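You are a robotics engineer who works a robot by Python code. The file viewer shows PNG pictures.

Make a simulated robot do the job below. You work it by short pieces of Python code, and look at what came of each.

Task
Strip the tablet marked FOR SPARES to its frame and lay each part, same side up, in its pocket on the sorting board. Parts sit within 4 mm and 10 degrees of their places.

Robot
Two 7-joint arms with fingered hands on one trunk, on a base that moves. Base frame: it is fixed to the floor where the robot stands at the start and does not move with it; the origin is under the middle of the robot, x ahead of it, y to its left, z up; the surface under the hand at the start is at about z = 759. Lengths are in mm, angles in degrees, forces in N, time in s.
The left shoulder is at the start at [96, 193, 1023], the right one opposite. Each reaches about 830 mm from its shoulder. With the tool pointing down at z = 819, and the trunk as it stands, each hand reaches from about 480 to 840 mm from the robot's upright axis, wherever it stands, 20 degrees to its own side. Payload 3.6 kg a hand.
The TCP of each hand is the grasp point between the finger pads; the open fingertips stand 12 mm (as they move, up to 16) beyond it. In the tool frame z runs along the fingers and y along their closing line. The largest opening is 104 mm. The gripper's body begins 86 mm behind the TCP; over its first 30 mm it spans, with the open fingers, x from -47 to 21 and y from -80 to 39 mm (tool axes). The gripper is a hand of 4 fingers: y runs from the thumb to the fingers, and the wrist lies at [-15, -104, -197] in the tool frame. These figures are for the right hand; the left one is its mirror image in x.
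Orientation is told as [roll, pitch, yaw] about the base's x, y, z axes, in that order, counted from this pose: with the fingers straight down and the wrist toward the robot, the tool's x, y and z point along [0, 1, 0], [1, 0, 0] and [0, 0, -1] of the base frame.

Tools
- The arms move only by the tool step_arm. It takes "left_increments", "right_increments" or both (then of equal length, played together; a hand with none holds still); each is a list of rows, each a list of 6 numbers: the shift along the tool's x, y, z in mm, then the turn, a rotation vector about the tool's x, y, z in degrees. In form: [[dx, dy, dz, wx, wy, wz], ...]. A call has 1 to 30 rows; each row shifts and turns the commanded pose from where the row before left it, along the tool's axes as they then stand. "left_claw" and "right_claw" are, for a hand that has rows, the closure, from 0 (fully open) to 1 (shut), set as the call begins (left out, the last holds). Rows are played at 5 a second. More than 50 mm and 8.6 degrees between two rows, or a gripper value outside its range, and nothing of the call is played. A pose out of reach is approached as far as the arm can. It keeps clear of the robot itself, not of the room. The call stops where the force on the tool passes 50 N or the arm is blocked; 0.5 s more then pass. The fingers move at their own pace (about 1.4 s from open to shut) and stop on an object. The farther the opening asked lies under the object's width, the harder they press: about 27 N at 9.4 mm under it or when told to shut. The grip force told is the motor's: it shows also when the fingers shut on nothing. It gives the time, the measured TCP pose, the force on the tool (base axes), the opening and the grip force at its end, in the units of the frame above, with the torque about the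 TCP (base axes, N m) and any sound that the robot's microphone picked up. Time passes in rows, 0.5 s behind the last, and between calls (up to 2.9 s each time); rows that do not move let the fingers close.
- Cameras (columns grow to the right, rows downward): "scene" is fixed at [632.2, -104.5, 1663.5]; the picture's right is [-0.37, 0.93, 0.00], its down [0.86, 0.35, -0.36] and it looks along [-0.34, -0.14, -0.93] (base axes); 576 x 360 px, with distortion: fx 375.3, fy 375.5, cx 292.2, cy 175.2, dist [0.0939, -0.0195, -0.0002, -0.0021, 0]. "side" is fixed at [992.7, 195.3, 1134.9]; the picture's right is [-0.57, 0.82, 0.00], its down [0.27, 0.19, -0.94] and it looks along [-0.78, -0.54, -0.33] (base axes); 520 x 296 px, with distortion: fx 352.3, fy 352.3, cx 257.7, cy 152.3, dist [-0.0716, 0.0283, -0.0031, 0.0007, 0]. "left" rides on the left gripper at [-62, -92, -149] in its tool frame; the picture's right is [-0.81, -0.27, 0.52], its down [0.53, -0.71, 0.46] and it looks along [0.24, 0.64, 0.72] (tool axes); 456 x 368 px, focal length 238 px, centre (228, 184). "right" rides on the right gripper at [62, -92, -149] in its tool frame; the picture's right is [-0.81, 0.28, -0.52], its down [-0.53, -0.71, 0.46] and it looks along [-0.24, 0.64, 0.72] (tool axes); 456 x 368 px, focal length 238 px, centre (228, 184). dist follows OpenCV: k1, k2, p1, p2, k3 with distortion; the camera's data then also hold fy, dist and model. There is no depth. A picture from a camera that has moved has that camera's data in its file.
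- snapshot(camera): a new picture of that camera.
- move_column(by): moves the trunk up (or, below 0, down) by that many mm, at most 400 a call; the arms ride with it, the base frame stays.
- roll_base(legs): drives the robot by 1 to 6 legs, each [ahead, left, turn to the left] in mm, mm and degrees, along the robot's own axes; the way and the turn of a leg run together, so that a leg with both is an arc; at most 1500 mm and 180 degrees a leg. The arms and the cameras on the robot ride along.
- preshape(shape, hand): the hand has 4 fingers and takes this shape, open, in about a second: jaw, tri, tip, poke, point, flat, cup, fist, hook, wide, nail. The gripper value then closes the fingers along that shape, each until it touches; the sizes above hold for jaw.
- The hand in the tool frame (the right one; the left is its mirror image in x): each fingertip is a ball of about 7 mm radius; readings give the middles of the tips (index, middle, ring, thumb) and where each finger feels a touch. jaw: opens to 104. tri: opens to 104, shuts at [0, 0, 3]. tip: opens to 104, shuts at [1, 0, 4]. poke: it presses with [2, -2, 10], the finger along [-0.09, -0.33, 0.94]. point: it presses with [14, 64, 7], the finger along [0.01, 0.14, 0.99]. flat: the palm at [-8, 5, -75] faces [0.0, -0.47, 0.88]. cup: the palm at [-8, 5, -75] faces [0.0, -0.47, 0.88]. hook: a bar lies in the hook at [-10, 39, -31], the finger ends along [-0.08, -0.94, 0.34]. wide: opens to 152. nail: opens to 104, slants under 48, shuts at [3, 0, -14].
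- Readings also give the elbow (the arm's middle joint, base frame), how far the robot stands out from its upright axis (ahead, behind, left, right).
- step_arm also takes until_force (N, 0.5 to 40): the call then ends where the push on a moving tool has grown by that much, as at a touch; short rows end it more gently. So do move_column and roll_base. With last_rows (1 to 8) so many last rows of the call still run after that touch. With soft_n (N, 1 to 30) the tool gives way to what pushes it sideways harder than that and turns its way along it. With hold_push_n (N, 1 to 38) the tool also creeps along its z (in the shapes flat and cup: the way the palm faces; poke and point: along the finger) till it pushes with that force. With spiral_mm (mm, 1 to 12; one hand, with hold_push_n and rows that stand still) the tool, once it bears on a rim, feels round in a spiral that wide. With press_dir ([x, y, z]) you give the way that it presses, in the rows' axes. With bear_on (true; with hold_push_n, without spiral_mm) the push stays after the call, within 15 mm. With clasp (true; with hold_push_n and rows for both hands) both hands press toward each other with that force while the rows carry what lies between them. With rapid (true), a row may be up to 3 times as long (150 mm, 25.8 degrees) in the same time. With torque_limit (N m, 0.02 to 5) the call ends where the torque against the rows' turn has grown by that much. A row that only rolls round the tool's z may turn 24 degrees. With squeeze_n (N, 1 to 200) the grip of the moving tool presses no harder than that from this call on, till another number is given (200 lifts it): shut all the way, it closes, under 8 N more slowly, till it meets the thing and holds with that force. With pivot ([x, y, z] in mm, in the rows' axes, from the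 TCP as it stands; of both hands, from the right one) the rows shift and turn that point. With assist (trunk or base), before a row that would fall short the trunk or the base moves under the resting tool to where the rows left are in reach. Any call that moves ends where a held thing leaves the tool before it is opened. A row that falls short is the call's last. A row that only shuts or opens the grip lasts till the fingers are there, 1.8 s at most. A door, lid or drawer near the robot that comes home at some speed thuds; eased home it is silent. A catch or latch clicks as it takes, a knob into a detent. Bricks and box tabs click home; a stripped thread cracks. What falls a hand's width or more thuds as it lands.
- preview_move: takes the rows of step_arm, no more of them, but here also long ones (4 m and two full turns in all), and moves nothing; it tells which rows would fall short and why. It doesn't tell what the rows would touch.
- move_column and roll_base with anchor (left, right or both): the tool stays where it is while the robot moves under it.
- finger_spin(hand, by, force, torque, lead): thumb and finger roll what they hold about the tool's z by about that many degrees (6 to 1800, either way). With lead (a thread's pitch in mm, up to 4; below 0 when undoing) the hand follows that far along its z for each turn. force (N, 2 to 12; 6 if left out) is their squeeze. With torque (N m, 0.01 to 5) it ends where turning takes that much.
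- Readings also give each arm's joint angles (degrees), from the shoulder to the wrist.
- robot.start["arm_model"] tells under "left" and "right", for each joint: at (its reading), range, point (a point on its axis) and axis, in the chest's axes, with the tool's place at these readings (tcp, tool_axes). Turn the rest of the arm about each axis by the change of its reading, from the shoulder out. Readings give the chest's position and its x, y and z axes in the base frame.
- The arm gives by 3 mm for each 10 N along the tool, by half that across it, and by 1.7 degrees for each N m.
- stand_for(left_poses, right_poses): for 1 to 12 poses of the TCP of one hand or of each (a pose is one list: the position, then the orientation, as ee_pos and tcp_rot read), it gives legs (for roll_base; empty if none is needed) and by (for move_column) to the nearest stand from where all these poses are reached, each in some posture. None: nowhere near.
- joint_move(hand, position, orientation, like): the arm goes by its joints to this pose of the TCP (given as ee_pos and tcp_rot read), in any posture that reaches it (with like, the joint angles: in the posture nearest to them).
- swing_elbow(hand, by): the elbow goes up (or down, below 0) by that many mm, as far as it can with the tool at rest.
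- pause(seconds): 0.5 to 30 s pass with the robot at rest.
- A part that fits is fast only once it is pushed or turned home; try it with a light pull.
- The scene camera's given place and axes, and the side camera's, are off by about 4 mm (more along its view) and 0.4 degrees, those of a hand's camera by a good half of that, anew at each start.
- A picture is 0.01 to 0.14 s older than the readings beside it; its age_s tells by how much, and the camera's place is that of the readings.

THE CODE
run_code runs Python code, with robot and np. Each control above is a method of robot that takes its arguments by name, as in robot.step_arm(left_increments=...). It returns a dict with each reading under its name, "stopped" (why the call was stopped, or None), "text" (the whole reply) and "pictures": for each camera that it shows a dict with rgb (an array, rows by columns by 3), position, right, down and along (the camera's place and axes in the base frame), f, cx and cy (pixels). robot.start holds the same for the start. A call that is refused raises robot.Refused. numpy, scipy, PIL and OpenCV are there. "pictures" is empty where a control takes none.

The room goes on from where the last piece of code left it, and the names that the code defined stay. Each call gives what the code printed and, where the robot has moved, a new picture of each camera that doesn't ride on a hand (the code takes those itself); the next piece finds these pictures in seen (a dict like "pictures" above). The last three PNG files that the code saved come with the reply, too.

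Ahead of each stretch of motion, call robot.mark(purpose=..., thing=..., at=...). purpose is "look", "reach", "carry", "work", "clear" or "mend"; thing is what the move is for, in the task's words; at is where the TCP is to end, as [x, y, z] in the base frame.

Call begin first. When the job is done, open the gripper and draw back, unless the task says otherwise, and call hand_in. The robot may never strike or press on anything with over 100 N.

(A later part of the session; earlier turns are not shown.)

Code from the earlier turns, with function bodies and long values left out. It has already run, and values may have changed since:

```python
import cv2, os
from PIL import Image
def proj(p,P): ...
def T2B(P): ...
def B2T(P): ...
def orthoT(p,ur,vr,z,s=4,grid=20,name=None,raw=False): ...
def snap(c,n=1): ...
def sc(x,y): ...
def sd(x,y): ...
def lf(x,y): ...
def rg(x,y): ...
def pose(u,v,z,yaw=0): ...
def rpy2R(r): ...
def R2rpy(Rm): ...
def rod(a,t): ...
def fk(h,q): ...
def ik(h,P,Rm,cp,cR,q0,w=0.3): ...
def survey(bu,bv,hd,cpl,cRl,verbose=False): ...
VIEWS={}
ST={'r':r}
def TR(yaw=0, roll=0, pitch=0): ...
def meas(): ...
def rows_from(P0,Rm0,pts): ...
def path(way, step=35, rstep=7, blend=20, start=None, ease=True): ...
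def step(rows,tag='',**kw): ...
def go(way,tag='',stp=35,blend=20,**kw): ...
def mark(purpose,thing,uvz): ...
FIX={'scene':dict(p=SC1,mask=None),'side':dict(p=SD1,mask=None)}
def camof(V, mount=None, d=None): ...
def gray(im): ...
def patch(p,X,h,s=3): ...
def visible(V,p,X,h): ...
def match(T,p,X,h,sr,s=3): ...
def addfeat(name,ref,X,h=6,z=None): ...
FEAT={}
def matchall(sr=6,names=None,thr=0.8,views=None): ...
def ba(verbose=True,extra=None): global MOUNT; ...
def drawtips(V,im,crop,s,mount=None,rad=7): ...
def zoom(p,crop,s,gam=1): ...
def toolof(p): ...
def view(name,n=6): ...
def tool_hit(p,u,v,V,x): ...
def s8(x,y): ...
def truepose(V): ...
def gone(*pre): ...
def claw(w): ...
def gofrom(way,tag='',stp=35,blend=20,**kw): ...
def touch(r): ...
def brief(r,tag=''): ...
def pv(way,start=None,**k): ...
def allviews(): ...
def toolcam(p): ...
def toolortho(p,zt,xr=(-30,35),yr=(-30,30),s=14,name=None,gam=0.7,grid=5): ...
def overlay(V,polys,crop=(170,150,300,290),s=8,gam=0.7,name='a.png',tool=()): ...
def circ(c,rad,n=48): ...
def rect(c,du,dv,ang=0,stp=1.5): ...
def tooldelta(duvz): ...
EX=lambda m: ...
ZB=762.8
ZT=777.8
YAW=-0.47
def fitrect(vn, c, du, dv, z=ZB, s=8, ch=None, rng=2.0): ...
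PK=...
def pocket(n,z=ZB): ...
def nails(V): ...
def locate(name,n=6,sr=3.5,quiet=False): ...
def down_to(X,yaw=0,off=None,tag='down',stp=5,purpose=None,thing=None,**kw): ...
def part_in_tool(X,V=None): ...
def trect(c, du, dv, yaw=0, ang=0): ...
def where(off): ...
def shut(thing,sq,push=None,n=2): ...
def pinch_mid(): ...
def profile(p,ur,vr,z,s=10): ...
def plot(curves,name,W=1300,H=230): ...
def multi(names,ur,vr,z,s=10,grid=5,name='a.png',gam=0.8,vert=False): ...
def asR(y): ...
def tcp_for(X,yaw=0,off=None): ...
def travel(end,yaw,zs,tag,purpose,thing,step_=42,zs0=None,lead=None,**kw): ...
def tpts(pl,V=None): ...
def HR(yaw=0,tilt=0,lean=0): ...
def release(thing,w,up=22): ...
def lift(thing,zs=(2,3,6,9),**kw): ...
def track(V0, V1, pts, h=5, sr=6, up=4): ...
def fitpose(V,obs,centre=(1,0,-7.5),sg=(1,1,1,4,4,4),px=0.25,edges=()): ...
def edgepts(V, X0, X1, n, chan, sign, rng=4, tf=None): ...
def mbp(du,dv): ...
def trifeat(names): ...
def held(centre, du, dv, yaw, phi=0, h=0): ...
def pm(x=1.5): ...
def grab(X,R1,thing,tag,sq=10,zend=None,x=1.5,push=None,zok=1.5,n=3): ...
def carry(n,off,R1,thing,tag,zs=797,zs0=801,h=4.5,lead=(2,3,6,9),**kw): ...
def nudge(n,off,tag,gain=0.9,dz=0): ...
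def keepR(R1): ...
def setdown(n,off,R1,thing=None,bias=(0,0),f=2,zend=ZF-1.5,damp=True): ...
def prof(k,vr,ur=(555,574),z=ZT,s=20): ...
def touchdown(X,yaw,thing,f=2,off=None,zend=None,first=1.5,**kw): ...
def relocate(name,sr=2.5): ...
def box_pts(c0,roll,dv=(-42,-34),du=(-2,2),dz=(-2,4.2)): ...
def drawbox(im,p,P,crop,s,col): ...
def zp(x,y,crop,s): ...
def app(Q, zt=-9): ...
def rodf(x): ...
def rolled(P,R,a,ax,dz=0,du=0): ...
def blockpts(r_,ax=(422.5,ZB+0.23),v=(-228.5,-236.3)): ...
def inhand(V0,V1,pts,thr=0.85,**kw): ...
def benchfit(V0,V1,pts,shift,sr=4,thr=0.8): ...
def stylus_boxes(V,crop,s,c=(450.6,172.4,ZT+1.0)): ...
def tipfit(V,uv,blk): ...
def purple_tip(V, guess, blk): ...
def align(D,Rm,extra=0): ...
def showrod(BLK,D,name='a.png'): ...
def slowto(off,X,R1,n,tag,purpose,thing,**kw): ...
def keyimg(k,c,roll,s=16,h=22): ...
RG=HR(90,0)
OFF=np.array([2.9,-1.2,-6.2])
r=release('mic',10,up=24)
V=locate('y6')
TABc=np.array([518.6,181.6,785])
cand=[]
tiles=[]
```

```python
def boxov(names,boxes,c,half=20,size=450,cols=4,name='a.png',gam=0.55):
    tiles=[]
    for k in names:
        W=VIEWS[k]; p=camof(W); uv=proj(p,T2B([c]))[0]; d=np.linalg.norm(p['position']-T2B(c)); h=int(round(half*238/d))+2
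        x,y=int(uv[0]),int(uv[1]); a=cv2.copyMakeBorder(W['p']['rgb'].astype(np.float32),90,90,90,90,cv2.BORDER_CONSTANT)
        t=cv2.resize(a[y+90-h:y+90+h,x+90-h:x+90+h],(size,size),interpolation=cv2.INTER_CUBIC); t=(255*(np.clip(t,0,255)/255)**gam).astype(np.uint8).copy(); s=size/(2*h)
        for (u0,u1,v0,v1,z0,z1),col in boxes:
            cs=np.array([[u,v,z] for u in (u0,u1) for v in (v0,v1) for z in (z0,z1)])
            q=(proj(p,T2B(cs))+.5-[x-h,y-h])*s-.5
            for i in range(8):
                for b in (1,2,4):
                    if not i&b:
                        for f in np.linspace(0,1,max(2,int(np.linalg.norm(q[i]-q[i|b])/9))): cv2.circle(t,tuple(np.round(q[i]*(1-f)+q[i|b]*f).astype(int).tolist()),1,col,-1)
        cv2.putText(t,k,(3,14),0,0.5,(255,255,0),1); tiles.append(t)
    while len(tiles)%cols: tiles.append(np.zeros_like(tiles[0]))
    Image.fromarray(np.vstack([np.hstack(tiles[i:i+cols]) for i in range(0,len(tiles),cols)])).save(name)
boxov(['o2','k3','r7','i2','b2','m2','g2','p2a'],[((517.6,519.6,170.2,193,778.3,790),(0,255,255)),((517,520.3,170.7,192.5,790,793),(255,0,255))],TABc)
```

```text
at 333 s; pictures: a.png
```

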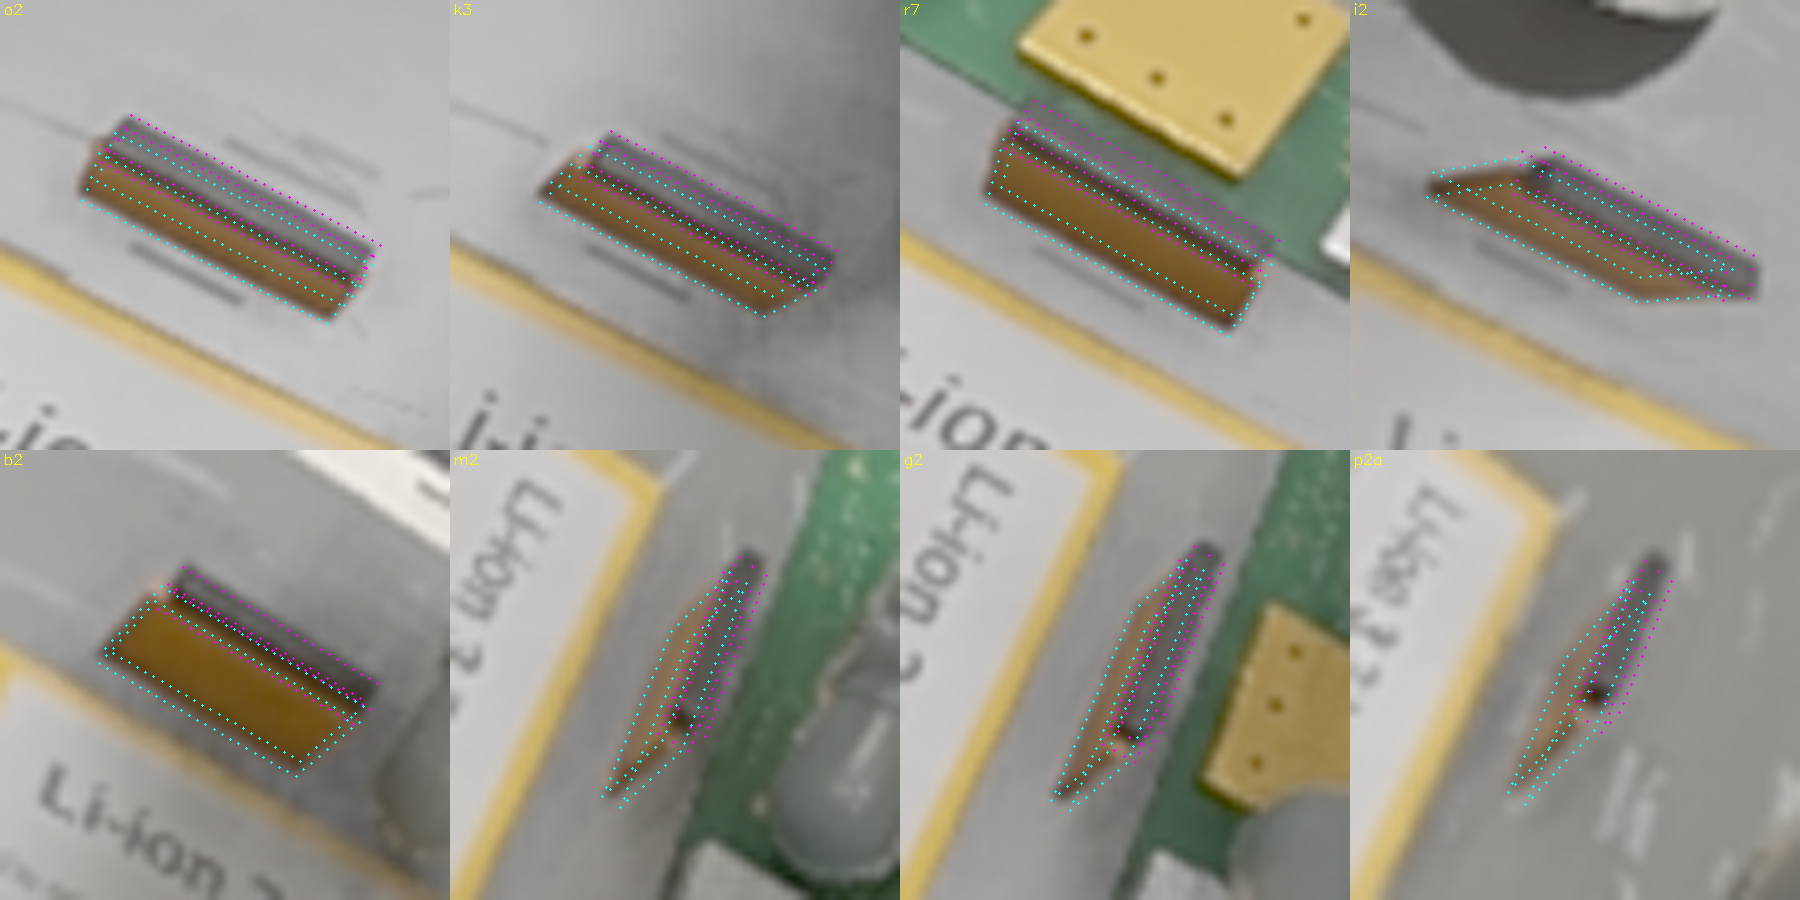

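```python
for k,F in FEAT.items():
    if k.startswith(('dc','d_disp')): print(k,np.round(F['X'],2),len(F['obs']),F.get('gone'))
print(list(FEAT.keys()))
def cover(c,du,dv,z):
    out=[]
    cs=np.array([[c[0]+a*du/2,c[1]+b*dv/2,z] for a in(-1,1) for b in (-1,1)])
    for k,W in VIEWS.items():
        p=camof(W); uv=proj(p,T2B(cs)); ok=(uv[:,0]>3)&(uv[:,0]<453)&(uv[:,1]>3)&(uv[:,1]<365)&((T2B(cs)-p['position'])@p['along']>0)
        if ok.all(): out.append((k,round(np.linalg.norm(p['position']-T2B([*c,z])))))
    return sorted(out,key=lambda t:t[1])
cv=cover((621.9,-39.5),103,159,ZB); print(cv)
ims=[]
for k,_ in cv[:40]:
    im=orthoT(camof(VIEWS[k]),(560,685),(-130,50),ZB,1.3,0).copy(); cv2.putText(im,k,(3,14),0,0.5,(255,255,0),1); ims.append(im)
while len(ims)%8: ims.append(np.zeros_like(ims[0]))
Image.fromarray(np.vstack([np.hstack(ims[i:i+8]) for i in range(0,len(ims),8)])).save('a.png')
cv=cover((507.3,182.2),101,156,ZT); print(cv)
ims=[]
for k,_ in cv[:48]:
    im=orthoT(camof(VIEWS[k]),(445,570),(92,272),ZT,1.3,0).copy(); cv2.putText(im,k,(3,14),0,0.5,(255,255,0),1); ims.append(im)
while len(ims)%8: ims.append(np.zeros_like(ims[0]))
Image.fromarray(np.vstack([np.hstack(ims[i:i+8]) for i in range(0,len(ims),8)])).save('b.png')
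```

```text
d_disp [622.03 -39.49 760.28] 19 None
dc1 [457.39 260.67 777.78] 49 None
dc2 [456.23 104.25 777.89] 33 None
dc3 [557.92 260.03 777.75] 75 None
['d_disp', 'd_sh1', 'd_sh2', 'd_rib', 'd_spk', 'd_gr', 'd_lens', 'd_cam1', 'd_cam2', 'd_ear', 'd_mot', 'd_mic', 'bt0', 'bt1', 'bt2', 'bt3', 'bt4', 'bt5', 'bt6', 'bt7', 'bt8', 'bt9', 'bt10', 'bt11', 'bt12', 'bt13', 'bt14', 'bt15', 'bt16', 'bt17', 'bt18', 'bt19', 'bt20', 'bs0', 'bs1', 'bs2', 'bs3', 'bs4', 'bs5', 'bs6', 'bs7', 'bs8', 'bs9', 'bs10', 'bs11', 'd_rspk', 'd_port', 'cl1', 'cl2', 'cl3', 'cl4', 'lens1', 'lens2', 'ear', 'mot', 'fs1', 'fs2', 'fs3', 'fs4', 'fs5', 'bar1', 'bar2', 'li1', 'li2', 'li3', 'rs1', 'rs2', 'rs3', 'rs0', 'gold', 'silv', 'chip', 'mic', 'dc1', 'dc2', 'dc3', 'conn', 'key1', 'mb1', 'grille', 'usb', 'rib1', 'd_bat', 'd_mb', 'bt5_0', 'bt5_1', 'bt5_2', 'bt5_3', 'bt5_4', 'bt5_5', 'bt5_6', 'bt5_7', 'bt5_8', 'x_lab1', 'x_lab2', 'x_O', 'x_F', 'x_R', 'x_fr', 'x_cl', 'li_F', 'li_c1', 'li_c2', 'li_t', 'li_a', 'li_b', 'li_d', 'y_fc', 'y_fx', 'z_AE', 'z_AL', 'z_K1', 'z_K2', 'z_MI']
[('r10', 231), ('r9', 234), ('r11', 245), ('g10', 246), ('g9', 252), ('h5', 258), ('h4', 260), ('g11', 260), ('p4', 269), ('p5', 269), ('h6', 272), ('p3', 272), ('p6', 282), ('f4', 284), ('f3', 288), ('f5', 296), ('x5', 299), ('x6', 300), ('e4', 304), ('x4', 304), ('e3', 307), ('o2', 310), ('o3', 310), ('r2', 311), ('r3', 311), ('r5', 311), ('r7', 311), ('r6', 312), ('y1', 312), ('r1', 315), ('o1', 315), ('r4', 316), ('e5', 317), ('r8', 322), ('m6', 326), ('y5', 331), ('k2b', 332), ('k3', 333), ('u5', 333), ('m5', 334), ('k2', 334), ('y4', 335), ('u4', 336), ('m7', 337), ('k1', 338), ('v1', 339), ('y6', 342), ('u6', 344), ('w4', 349), ('w5', 360), ('l5', 369), ('l4', 372), ('l6', 379), ('b2', 385), ('b3', 385), ('b4', 385), ('a1',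 390), ('b1', 392), ('a4', 394), ('g6', 395), ('g7', 395), ('g5', 396), ('g4', 397), ('b5', 398), ('h2', 399), ('h3', 399), ('h1', 402), ('g3', 403), ('g8', 405), ('n2', 413), ('n3', 414), ('n4', 414), ('v2', 415), ('n1', 416), ('s2', 434), ('s3', 434), ('s1', 437), ('start', 443), ('v3', 447), ('s4', 448)]
[('g1', 180), ('m2', 189), ('m3', 189), ('b2', 189), ('b3', 189), ('b4', 189), ('m1', 196), ('b1', 203), ('m4', 207), ('b5', 212), ('s2', 215), ('s3', 215), ('s1', 219), ('p2a', 233), ('f2a', 233), ('f2b', 233), ('p2b', 234), ('s4', 238), ('v3', 239), ('p1', 240), ('f1', 240), ('t2', 240), ('t3', 240), ('x2', 243), ('x3', 243), ('u2b', 245), ('u3', 245), ('t1', 246), ('u2', 247), ('u1', 249), ('t4', 250), ('x1', 250), ('y3a', 252), ('y3b', 252), ('v2', 258), ('y2', 259), ('c3', 297), ('c4', 297), ('c5', 297), ('c6', 308), ('d4', 336), ('d3', 340), ('d5', 346), ('t7', 399), ('t6', 402), ('t5', 406), ('t8', 408), ('p4', 416), ('p5', 417), ('p3', 418), ('e4', 420), ('e3', 422), ('p6', 424), ('e5', 429), ('y5', 462), ('x4', 463), ('y4', 465), ('y1', 467), ('y6', 469), ('start', 479), ('w2', 502), ('w3', 502), ('w4', 504), ('w1', 505), ('u6', 506), ('w5', 511), ('n5', 527), ('n7', 529), ('n6', 530), ('n8', 541), ('n3', 543), ('n4', 543), ('n2', 544), ('n1', 545)]
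at 333 s; pictures: a.png, b.png
```

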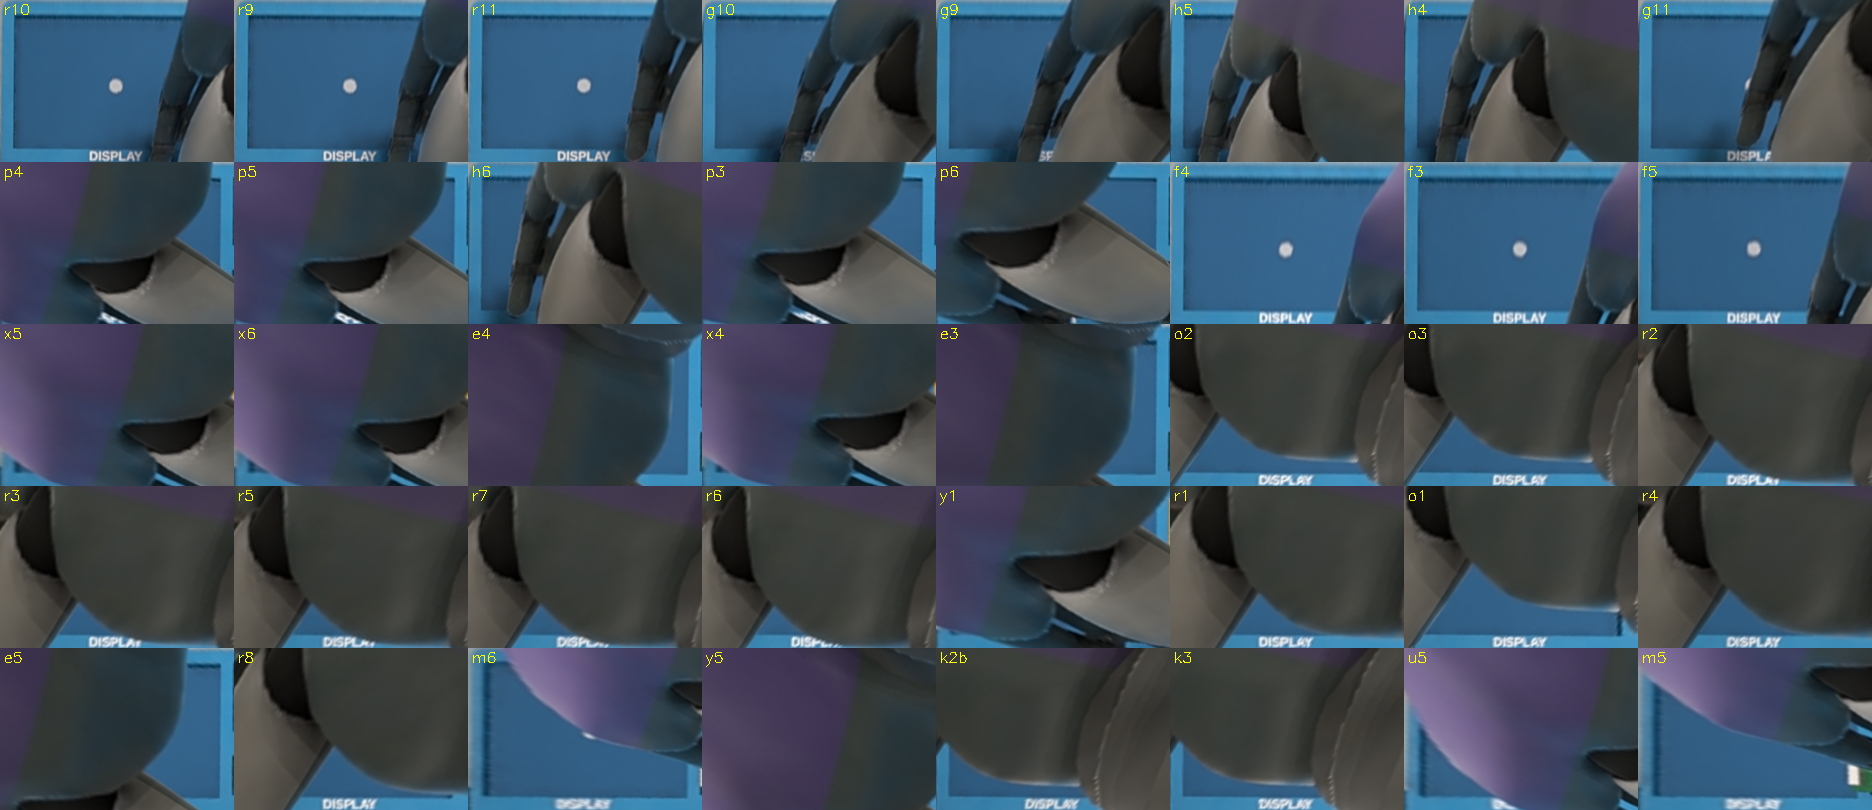

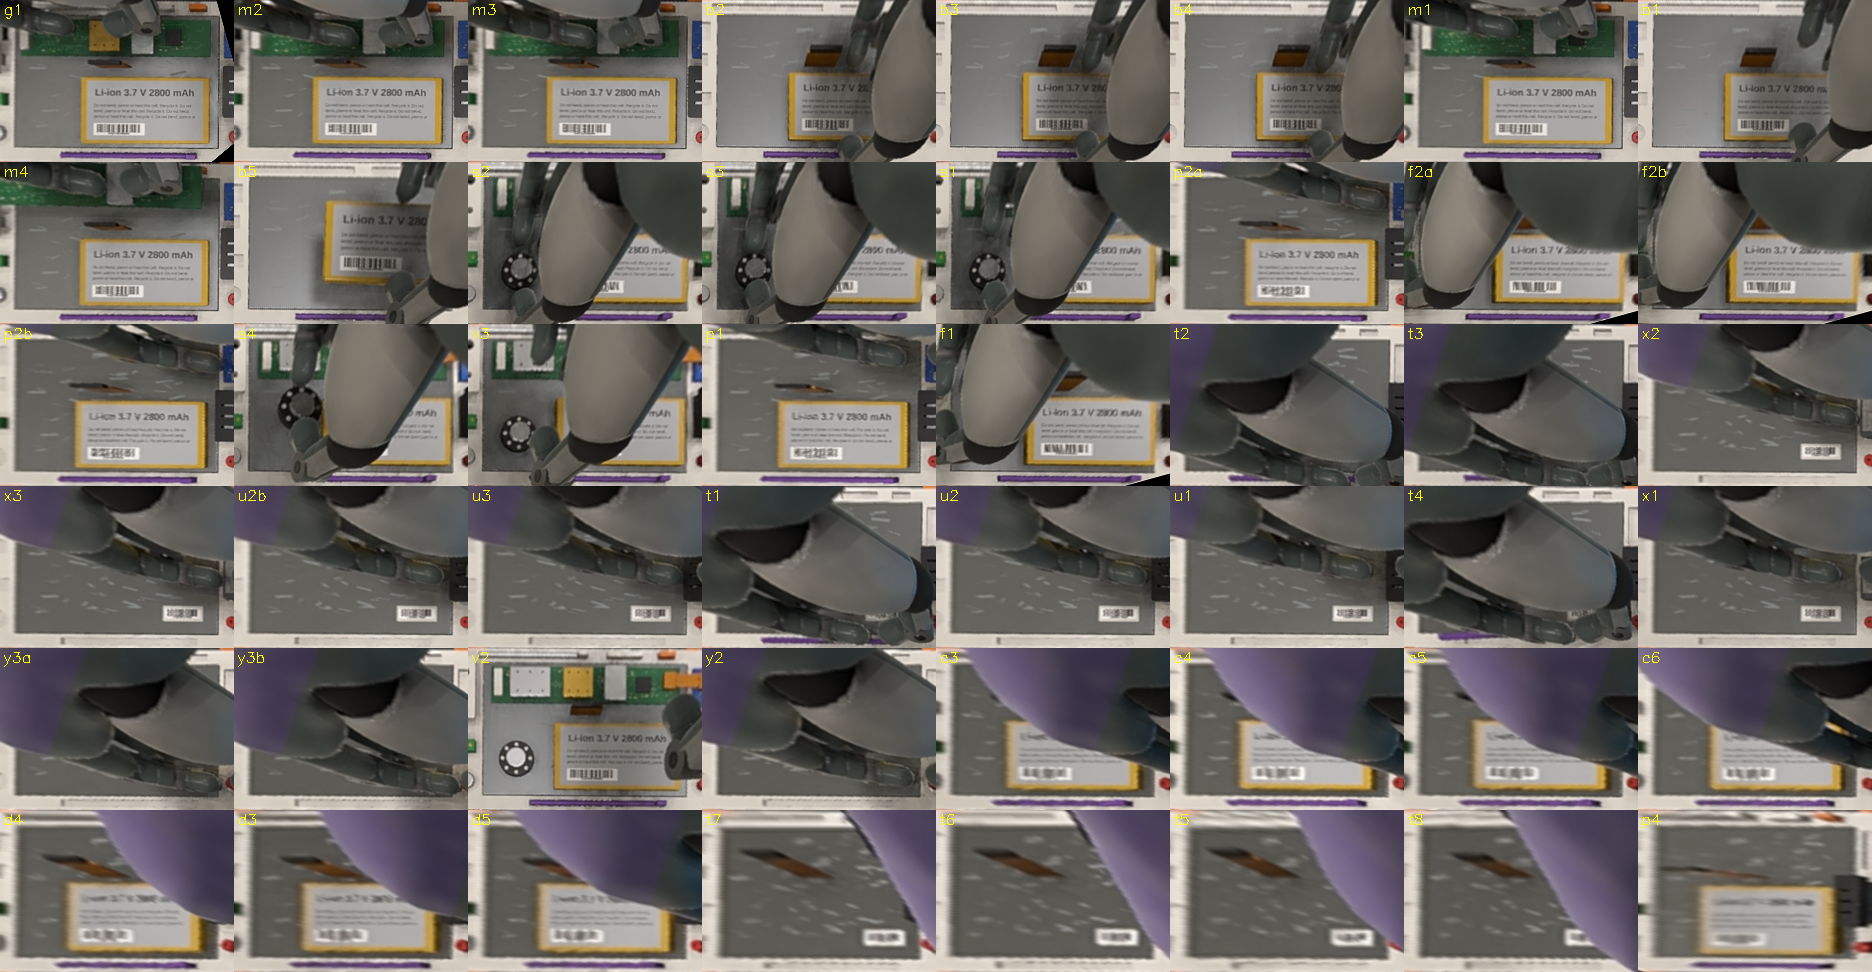

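```python
def edge_at(vn,P,nrm,z,sg,half=6,rng=3,ch=2):
    # position of an intensity step along nrm through P (sg=+1: brighter along nrm)
    p=camof(allviews()[vn]); P=np.array(P,float); nrm=np.array(nrm,float); tg=np.array([-nrm[1],nrm[0]])
    t=np.arange(-rng-2,rng+2.01,0.1); a=np.arange(-half,half+.1,0.5)
    Q=P+t[:,None,None]*nrm+a[None,:,None]*tg
    uv=proj(p,T2B(np.concatenate([Q,np.full(Q.shape[:2]+(1,),z)],-1))).astype(np.float32)
    im=cv2.remap(np.ascontiguousarray(p['rgb']).astype(np.float32),uv[...,0],uv[...,1],cv2.INTER_CUBIC)
    pr=(im[...,ch] if ch is not None else im.mean(-1)).mean(1); g=sg*np.gradient(pr); m=np.abs(t)<=rng; i=np.where(m,g,-1e9).argmax()
    w=np.clip(g[max(i-9,0):i+10],0,None)**3; return (t[max(i-9,0):i+10]*w).sum()/w.sum(), g[i]*10
ya=np.radians(YAW); eu=np.array([np.cos(ya),np.sin(ya)]); ev=np.array([-np.sin(ya),np.cos(ya)])
C=np.array([622.03,-39.49])
for vn in ['r9','r10','r11','g11','f3','f4','f5','h6','e3','e5','p6','m6','m5']:
    out=[]
    for lab,P,n in [('nearL',-51.3*eu+60*ev,-eu),('nearM',-51.3*eu+25*ev,-eu),('nearR',-51.3*eu-68*ev,-eu),('farL',51.3*eu+60*ev,eu),('farM',51.3*eu-20*ev,eu),('leftN',79.3*ev-35*eu,ev),('leftF',79.3*ev+35*eu,ev),('rightN',-79.3*ev-35*eu,-ev),('rightF',-79.3*ev+35*eu,-ev)]:
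        d,g=edge_at(vn,C+P,n,ZB,1); out.append(f'{lab} {d:+.1f}' if g>14 else f'{lab}  -- ')
    print(vn,' | '.join(out))
print()
C=np.array([507.07,182.14])
for vn in ['g1','m2','m1','m4','b2','b1','b5','p2a','p1','x2','x1','u1','v2','k1','o1','c2a','y2']:
    out=[]
    for lab,P,n in [('nearL',-50*eu+60*ev,-eu),('nearR',-50*eu-60*ev,-eu),('farL',50*eu+60*ev,eu),('farR',50*eu-50*ev,eu),('leftN',78*ev-35*eu,ev),('leftF',78*ev+35*eu,ev),('rightN',-78*ev-30*eu,-ev),('rightF',-78*ev+42*eu,-ev)]:
        d,g=edge_at(vn,C+P,n,ZT,1,half=4,rng=2,ch=None); out.append(f'{lab} {d:+.1f}' if g>20 else f'{lab}  -- ')
    print(vn,' | '.join(out))
multi(['b5','k1'],(450,470),(245,268),ZT,s=30,name='a.png',gam=0.7)
```

```text
r9 nearL +0.7 | nearM +0.8 | nearR  --  | farL -0.5 | farM -0.3 | leftN -0.3 | leftF -0.3 | rightN  --  | rightF  -- 
Traceback (most recent call last):
  File "code197", line 15, in <module>
    d,g=edge_at(vn,C+P,n,ZB,1); out.append(f'{lab} {d:+.1f}' if g>14 else f'{lab}  -- ')
        ~~~~~~~^^^^^^^^^^^^^^^
  File "code197", line 3, in edge_at
    p=camof(allviews()[vn]); P=np.array(P,float); nrm=np.array(nrm,float); tg=np.array([-nrm[1],nrm[0]])
            ~~~~~~~~~~^^^^
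KeyError: 'r10'
at 333 s; pictures: none, as the robot has not moved
```

```python
def edge_at(vn,P,nrm,z,sg,half=6,rng=3,ch=2):
    p=camof({**VIEWS,**FIX}[vn]); P=np.array(P,float); nrm=np.array(nrm,float); tg=np.array([-nrm[1],nrm[0]])
    t=np.arange(-rng-2,rng+2.01,0.1); a=np.arange(-half,half+.1,0.5)
    Q=P+t[:,None,None]*nrm+a[None,:,None]*tg
    uv=proj(p,T2B(np.concatenate([Q,np.full(Q.shape[:2]+(1,),z)],-1))).astype(np.float32)
    im=cv2.remap(np.ascontiguousarray(p['rgb']).astype(np.float32),uv[...,0],uv[...,1],cv2.INTER_CUBIC)
    pr=(im[...,ch] if ch is not None else im.mean(-1)).mean(1); g=sg*np.gradient(pr); m=np.abs(t)<=rng; i=np.where(m,g,-1e9).argmax()
    w=np.clip(g[max(i-9,0):i+10],0,None)**3+1e-9; return (t[max(i-9,0):i+10]*w).sum()/w.sum(), g[i]*10
C=np.array([622.03,-39.49])
for vn in ['r9','r10','r11','g11','f3','f4','f5','h6','e3','e5','p6','m6','m5']:
    out=[]
    for lab,P,n in [('nearL',-51.3*eu+60*ev,-eu),('nearM',-51.3*eu+25*ev,-eu),('nearR',-51.3*eu-68*ev,-eu),('farL',51.3*eu+60*ev,eu),('farM',51.3*eu-20*ev,eu),('leftN',79.3*ev-35*eu,ev),('leftF',79.3*ev+35*eu,ev),('rightN',-79.3*ev-35*eu,-ev),('rightF',-79.3*ev+35*eu,-ev)]:
        d,g=edge_at(vn,C+P,n,ZB,1); out.append(f'{lab} {d:+.1f}' if g>14 else f'{lab}  -- ')
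    print(vn,' | '.join(out))
print()
C=np.array([507.07,182.14])
for vn in ['g1','m2','m1','m4','b2','b1','b5','p2a','p1','x2','x1','u1','v2','k1','o1','c2a','y2']:
    out=[]
    for lab,P,n in [('nearL',-50*eu+60*ev,-eu),('nearR',-50*eu-60*ev,-eu),('farL',50*eu+60*ev,eu),('farR',50*eu-50*ev,eu),('leftN',78*ev-35*eu,ev),('leftF',78*ev+35*eu,ev),('rightN',-78*ev-30*eu,-ev),('rightF',-78*ev+42*eu,-ev)]:
        d,g=edge_at(vn,C+P,n,ZT,1,half=4,rng=2,ch=None); out.append(f'{lab} {d:+.1f}' if g>20 else f'{lab}  -- ')
    print(vn,' | '.join(out))
multi(['b5','k1'],(450,470),(245,268),ZT,s=30,name='a.png',gam=0.7)
```

```text
r9 nearL +0.7 | nearM +0.8 | nearR  --  | farL -0.5 | farM -0.3 | leftN -0.3 | leftF -0.3 | rightN  --  | rightF  -- 
r10 nearL +0.7 | nearM +0.8 | nearR  --  | farL -0.3 | farM -0.3 | leftN -0.4 | leftF -0.3 | rightN  --  | rightF  -- 
r11 nearL +0.7 | nearM +0.8 | nearR  --  | farL -0.4 | farM -0.4 | leftN -0.3 | leftF -0.3 | rightN  --  | rightF  -- 
g11 nearL +0.7 | nearM  --  | nearR  --  | farL -0.3 | farM  --  | leftN -0.2 | leftF -0.2 | rightN  --  | rightF  -- 
f3 nearL +0.9 | nearM +0.9 | nearR  --  | farL -0.5 | farM -0.6 | leftN -0.3 | leftF -0.2 | rightN  --  | rightF  -- 
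f4 nearL +0.8 | nearM +1.0 | nearR  --  | farL -0.7 | farM -0.6 | leftN -0.3 | leftF -0.2 | rightN  --  | rightF  -- 
f5 nearL +0.8 | nearM +1.0 | nearR  --  | farL -0.6 | farM -0.3 | leftN -0.3 | leftF -0.2 | rightN  --  | rightF  -- 
h6 nearL  --  | nearM  --  | nearR  --  | farL -0.2 | farM  --  | leftN -0.1 | leftF -0.2 | rightN  --  | rightF  -- 
e3 nearL  --  | nearM  --  | nearR +1.1 | farL  --  | farM  --  | leftN  --  | leftF  --  | rightN +0.7 | rightF +0.7
e5 nearL  --  | nearM  --  | nearR +0.9 | farL  --  | farM  --  | leftN  --  | leftF  --  | rightN +0.7 | rightF +0.8
p6 nearL  --  | nearM  --  | nearR  --  | farL  --  | farM  --  | leftN  --  | leftF  --  | rightN  --  | rightF +0.6
m6 nearL +0.9 | nearM +1.0 | nearR +0.7 | farL +0.4 | farM  --  | leftN -1.1 | leftF -1.4 | rightN +0.4 | rightF  -- 
m5 nearL +0.9 | nearM +0.9 | nearR +0.7 | farL  --  | farM  --  | leftN -1.2 | leftF  --  | rightN  --  | rightF  -- 

g1 nearL +1.2 | nearR +1.2 | farL  --  | farR +1.5 | leftN +0.8 | leftF +0.6 | rightN +0.9 | rightF +0.9
m2 nearL +1.2 | nearR +1.2 | farL  --  | farR  --  | leftN +0.7 | leftF +1.2 | rightN +0.8 | rightF +0.8
m1 nearL +1.1 | nearR +1.2 | farL  --  | farR  --  | leftN +0.6 | leftF +0.9 | rightN +0.8 | rightF +0.9
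m4 nearL +1.3 | nearR +1.2 | farL  --  | farR  --  | leftN +0.6 | leftF  --  | rightN +0.9 | rightF +1.0
b2 nearL +1.1 | nearR  --  | farL +1.6 | farR  --  | leftN +0.8 | leftF +0.8 | rightN  --  | rightF  -- 
b1 nearL +1.2 | nearR  --  | farL +1.5 | farR  --  | leftN +0.7 | leftF +0.7 | rightN  --  | rightF  -- 
b5 nearL +1.2 | nearR  --  | farL +1.5 | farR  --  | leftN +0.7 | leftF +0.7 | rightN  --  | rightF  -- 
p2a nearL +1.2 | nearR +1.2 | farL +1.0 | farR +2.1 | leftN +0.4 | leftF +0.3 | rightN +0.8 | rightF +0.7
p1 nearL +1.2 | nearR +1.2 | farL +1.1 | farR +0.6 | leftN +0.4 | leftF +0.2 | rightN +0.7 | rightF +0.7
x2 nearL +1.1 | nearR +1.3 | farL  --  | farR  --  | leftN +0.1 | leftF  --  | rightN +0.9 | rightF  -- 
x1 nearL +1.2 | nearR +1.3 | farL  --  | farR  --  | leftN +0.4 | leftF  --  | rightN +0.8 | rightF  -- 
u1 nearL +1.3 | nearR +1.3 | farL  --  | farR  --  | leftN -0.1 | leftF  --  | rightN +0.8 | rightF  -- 
v2 nearL +1.2 | nearR +1.3 | farL +1.6 | farR +1.5 | leftN +0.8 | leftF +0.6 | rightN  --  | rightF  -- 
k1 nearL  --  | nearR  --  | farL +1.7 | farR  --  | leftN  --  | leftF +0.8 | rightN  --  | rightF  -- 
o1 nearL  --  | nearR  --  | farL +1.6 | farR +1.5 | leftN  --  | leftF +0.7 | rightN  --  | rightF  -- 
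c2a nearL +1.2 | nearR  --  | farL  --  | farR  --  | leftN +0.8 | leftF  --  | rightN  --  | rightF  -- 
y2 nearL +1.1 | nearR +1.3 | farL  --  | farR  --  | leftN +0.0 | leftF  --  | rightN +0.7 | rightF +1.1
at 333 s; pictures: a.png
```

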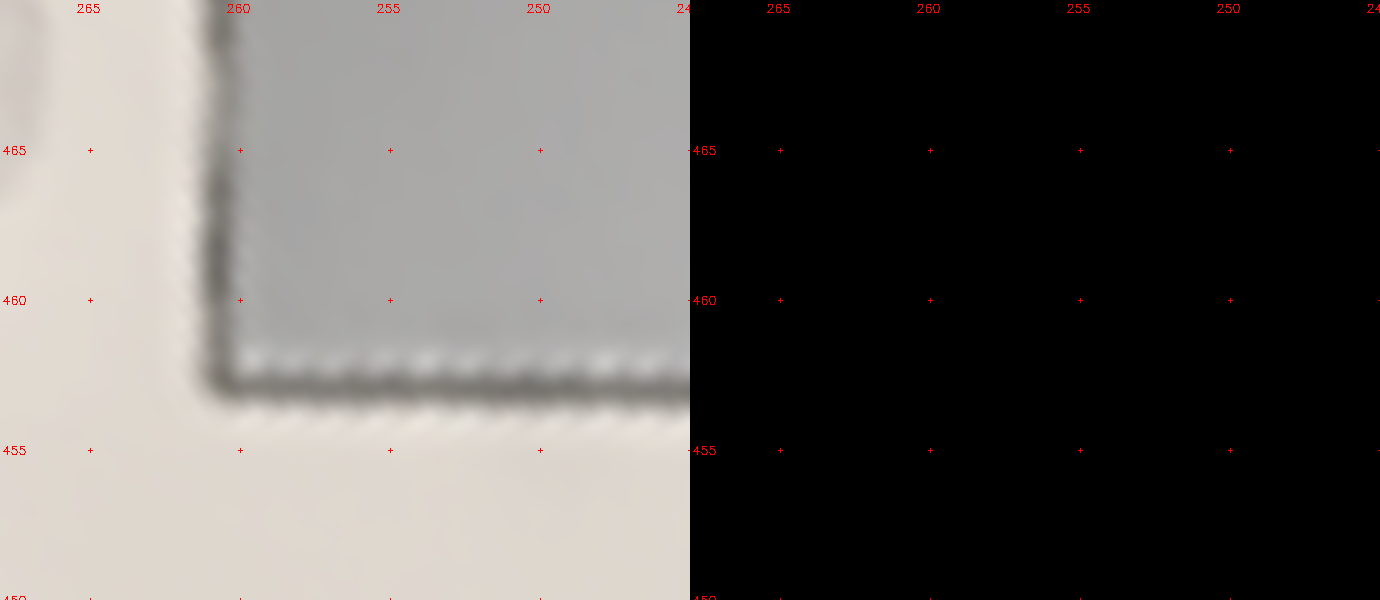

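```python
def crops(names,c,half=20,size=450,cols=4,name='a.png',gam=0.7): boxov(names,[],c,half,size,cols,name,gam)
cand=[]
c=np.array([423.7,-82,764])
for k in list(VIEWS)[-30:]:
    p=camof(VIEWS[k]); uv=proj(p,T2B([c]))[0]
    if 10<uv[0]<446 and 10<uv[1]<358 and (T2B(c)-p['position'])@p['along']>0: cand.append((k,round(np.linalg.norm(p['position']-T2B(c)))))
print(cand)
crops([k for k,_ in cand][-8:],c,half=14)
# as it lay on the tablet
crops(['t1','t2','g1','m2'],np.array([450.5,135,780]),half=16,name='b.png')
```

```text
[('t5', 184), ('t6', 184), ('t7', 180), ('t8', 199), ('u4', 268), ('u5', 265), ('u6', 277), ('w1', 278), ('w2', 272), ('w3', 272), ('w4', 266), ('w5', 280), ('x4', 235), ('x5', 230), ('x6', 231), ('y1', 246), ('y4', 226), ('y5', 221), ('y6', 238)]
at 333 s; pictures: a.png, b.png
```

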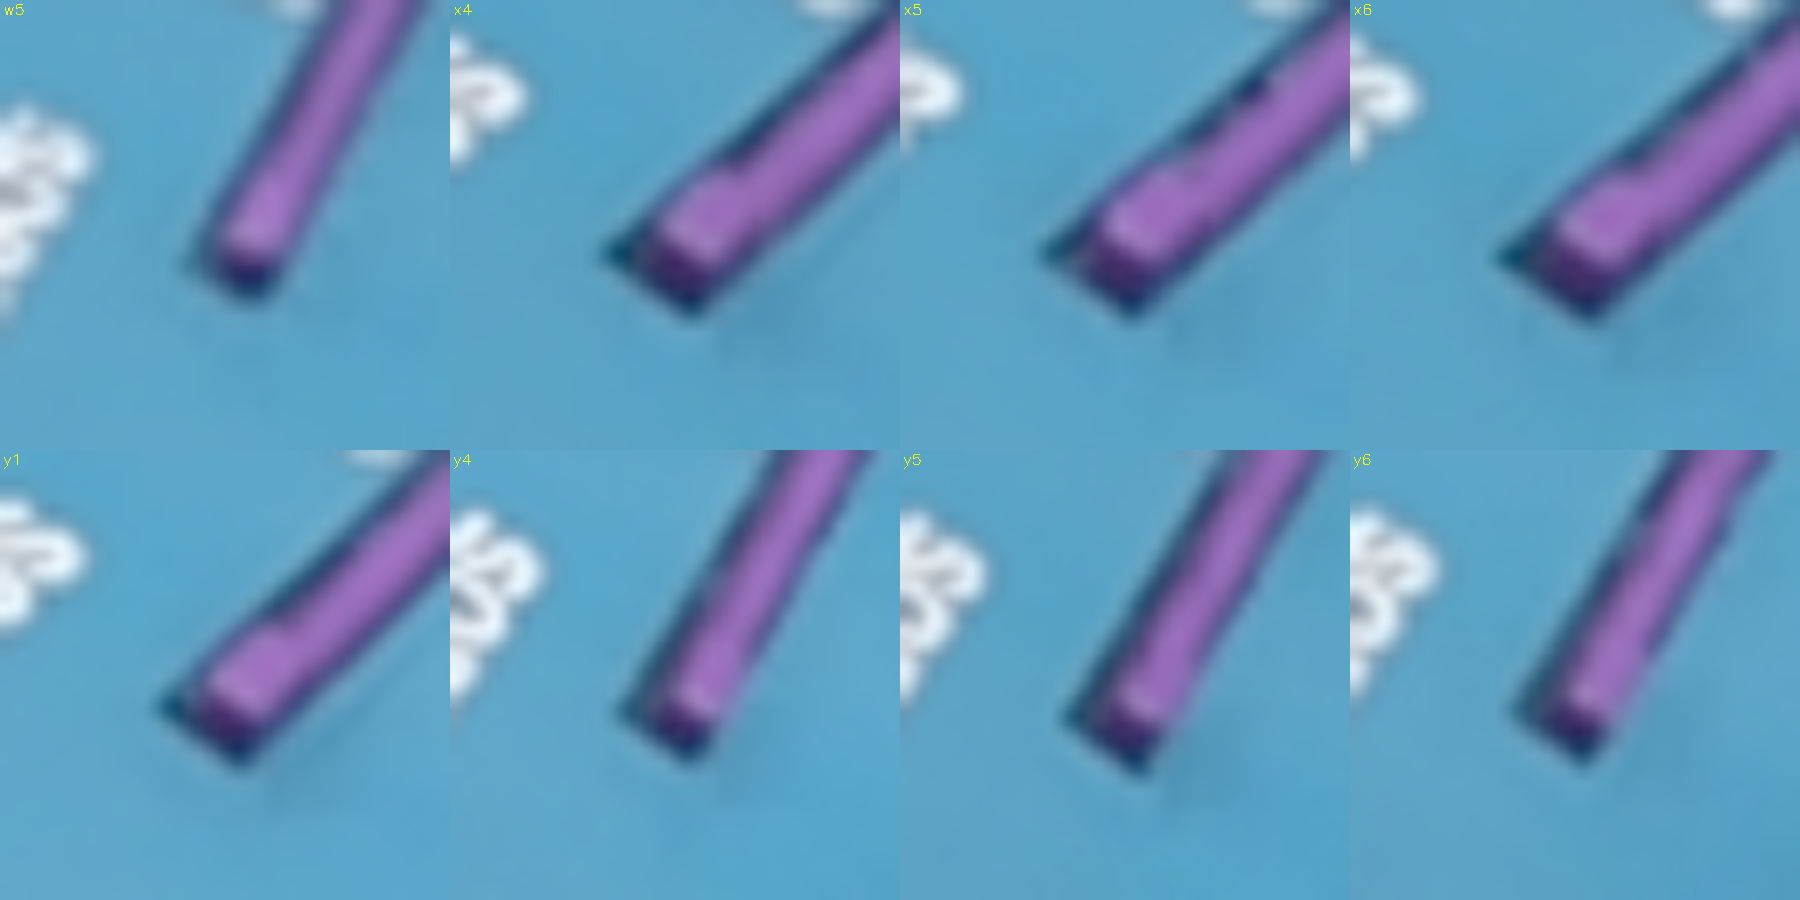

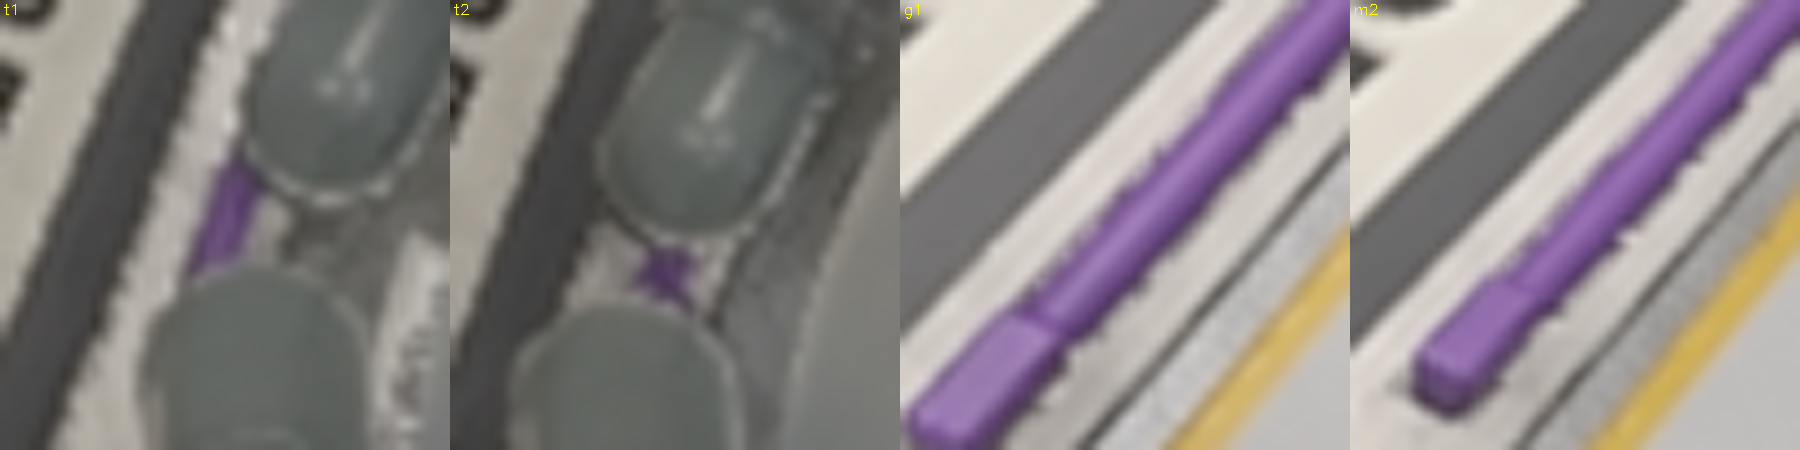

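```python
boxov(['m2','g1','p1','p2a'],[((448.4,452.4,120.0,128.0,776.6,782.4),(0,255,255))],np.array([450.5,124,780]),half=12,name='b.png',gam=0.7)
boxov(['t7','w5','x6','y5'],[((422.3,426.3,-86.2,-78.2,760.3,766.1),(0,255,255)),((420.4,427.0,-87.3,-70,ZB,ZB),(255,255,0))],np.array([423.7,-82,764]),half=12,name='a.png',gam=0.7)
```

```text
at 333 s; pictures: b.png, a.png
```

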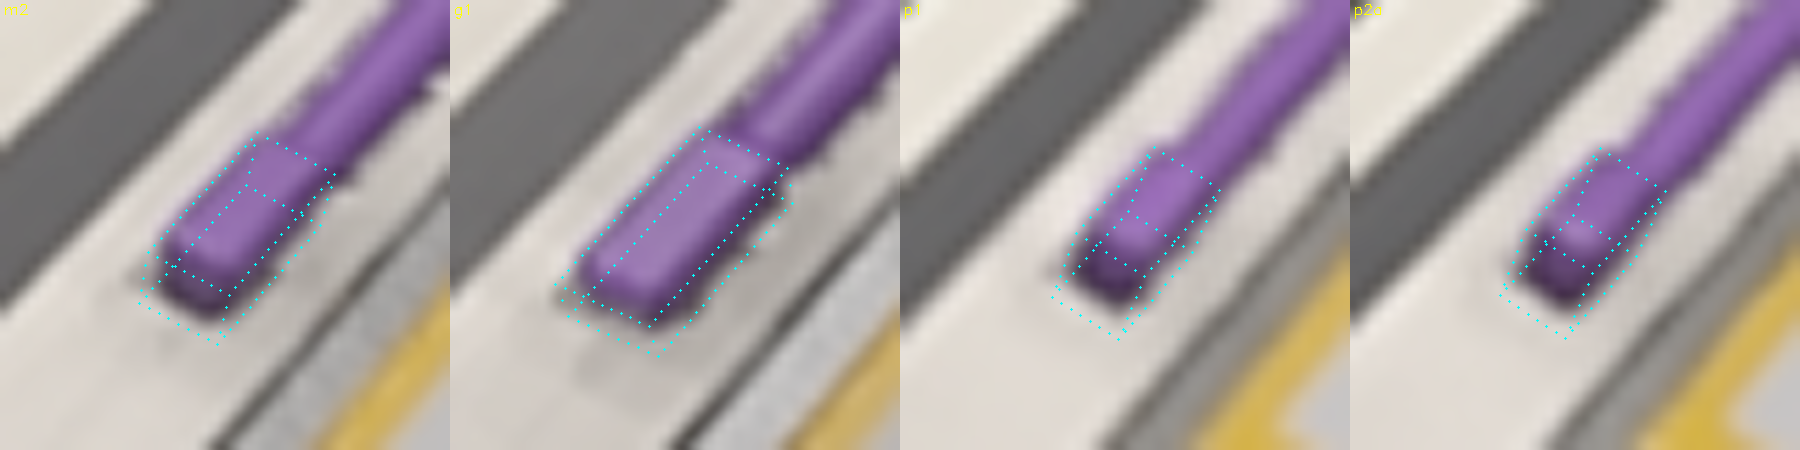

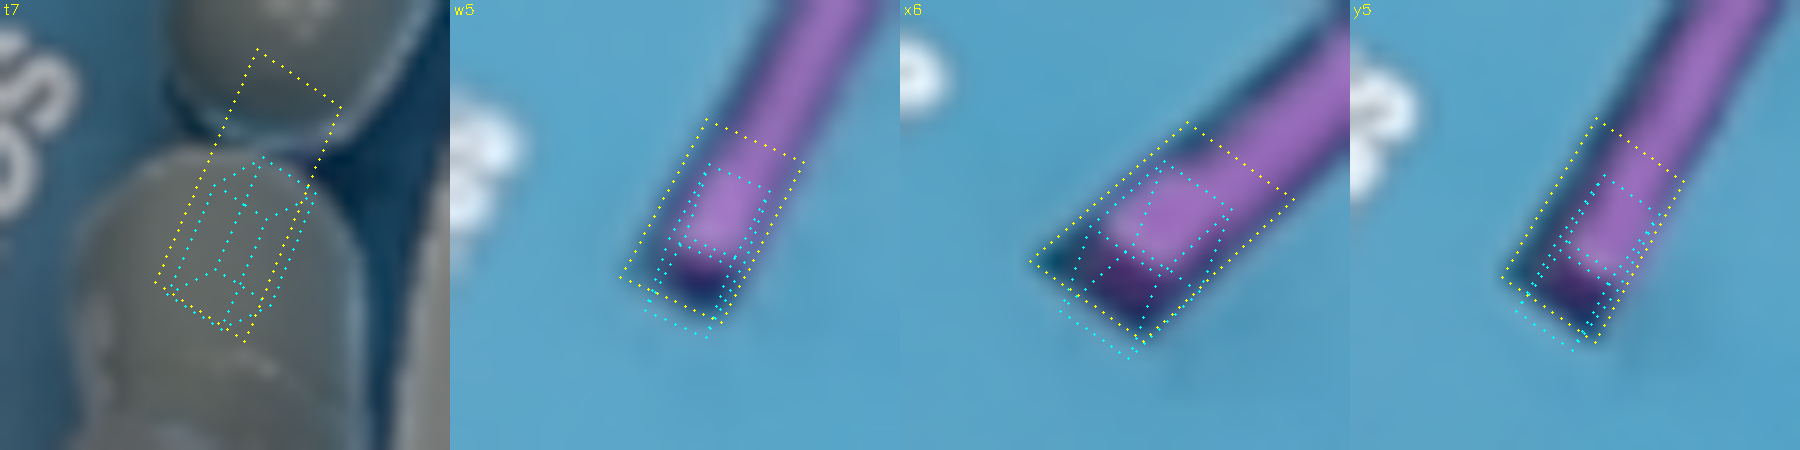

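```python
RD=HR(0,0)
r=travel((518.3,184.0,817),RD,817,'reach','reach','display',zs0=803)
r=robot.preshape(shape='tri',hand='right'); ST['r']=r; print(r['text'])
V=locate('z1')
overlay(V,[rect((507.25,182.07,ZT),100.6,155.8,YAW,3)],crop=(0,0,456,368),s=3,name='a.png')
```

```text
reach t 337.9 uvz [517.3 183.3 818.8] rpy [ 0.   0.2 -0.4] F [-0.6  0.8  0.1] w 10.2 grip 0.2 tips [3.1, 12.0, -12.5] [1.8, -12.9, -15.0] touch None 
t: 338.8
left_ee_pos: [483.5, -7.1, 1241.9]
left_tcp_rot: [0.0, 0.2, -0.1]
left_ft_force: [0.7, -0.4, -0.2]
left_ft_torque: [0.01, 0.01, -0.02]
left_width: 103.6
left_finger_force: 0.1
left_shape: jaw
left_fingertips: [[-5.4, 58.2, 3.0], [10.6, 58.8, 4.9], [28.2, 60.4, 0.4], [-0.2, -58.4, 1.9]]
left_joint angles: [121.7, 15.5, -58.7, 100.0, 64.6, -115.0, 71.2]
left_elbow: [354.9, 252.6, 1285.9]
right_ee_pos: [527.4, -151.4, 818.8]
right_tcp_rot: [0.1, 0.1, -35.9]
right_ft_force: [-0.1, -0.3, 0.4]
right_ft_torque: [0.02, 0.01, 0.0]
right_width: 92.2
right_finger_force: 0.0
right_shape: tri
right_fingertips: [[7.8, 57.8, 3.1], [-9.8, 53.6, 3.9], [-24.9, -6.4, -54.8], [1.3, -56.8, 2.5]]
right_joint angles: [50.3, 20.4, -40.8, 97.5, -2.6, -94.8, 71.9]
right_elbow: [213.5, -283.6, 966.5]
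trunk travel left (down, up): [-451.0, 85.0]
robot x, y, heading: [-0.1, 4.7, -0.1]
stands out: [590.0, 260.0, 319.0, 357.0]
chest position: [38.1, 0.2, 1229.9]
chest axes: [[0.9204, 0.0, -0.391], [0.0, 1.0, 0.0], [0.391, 0.0, 0.9204]]
locate z1 n 19 med 0.13 true [517.66 182.47 818.69] [ 0.07  0.14 -0.3 ] cam-read [517.8 182.7 818.2] read [517.3 183.  818.8]
at 339 s; pictures: scene, side, a.png
```

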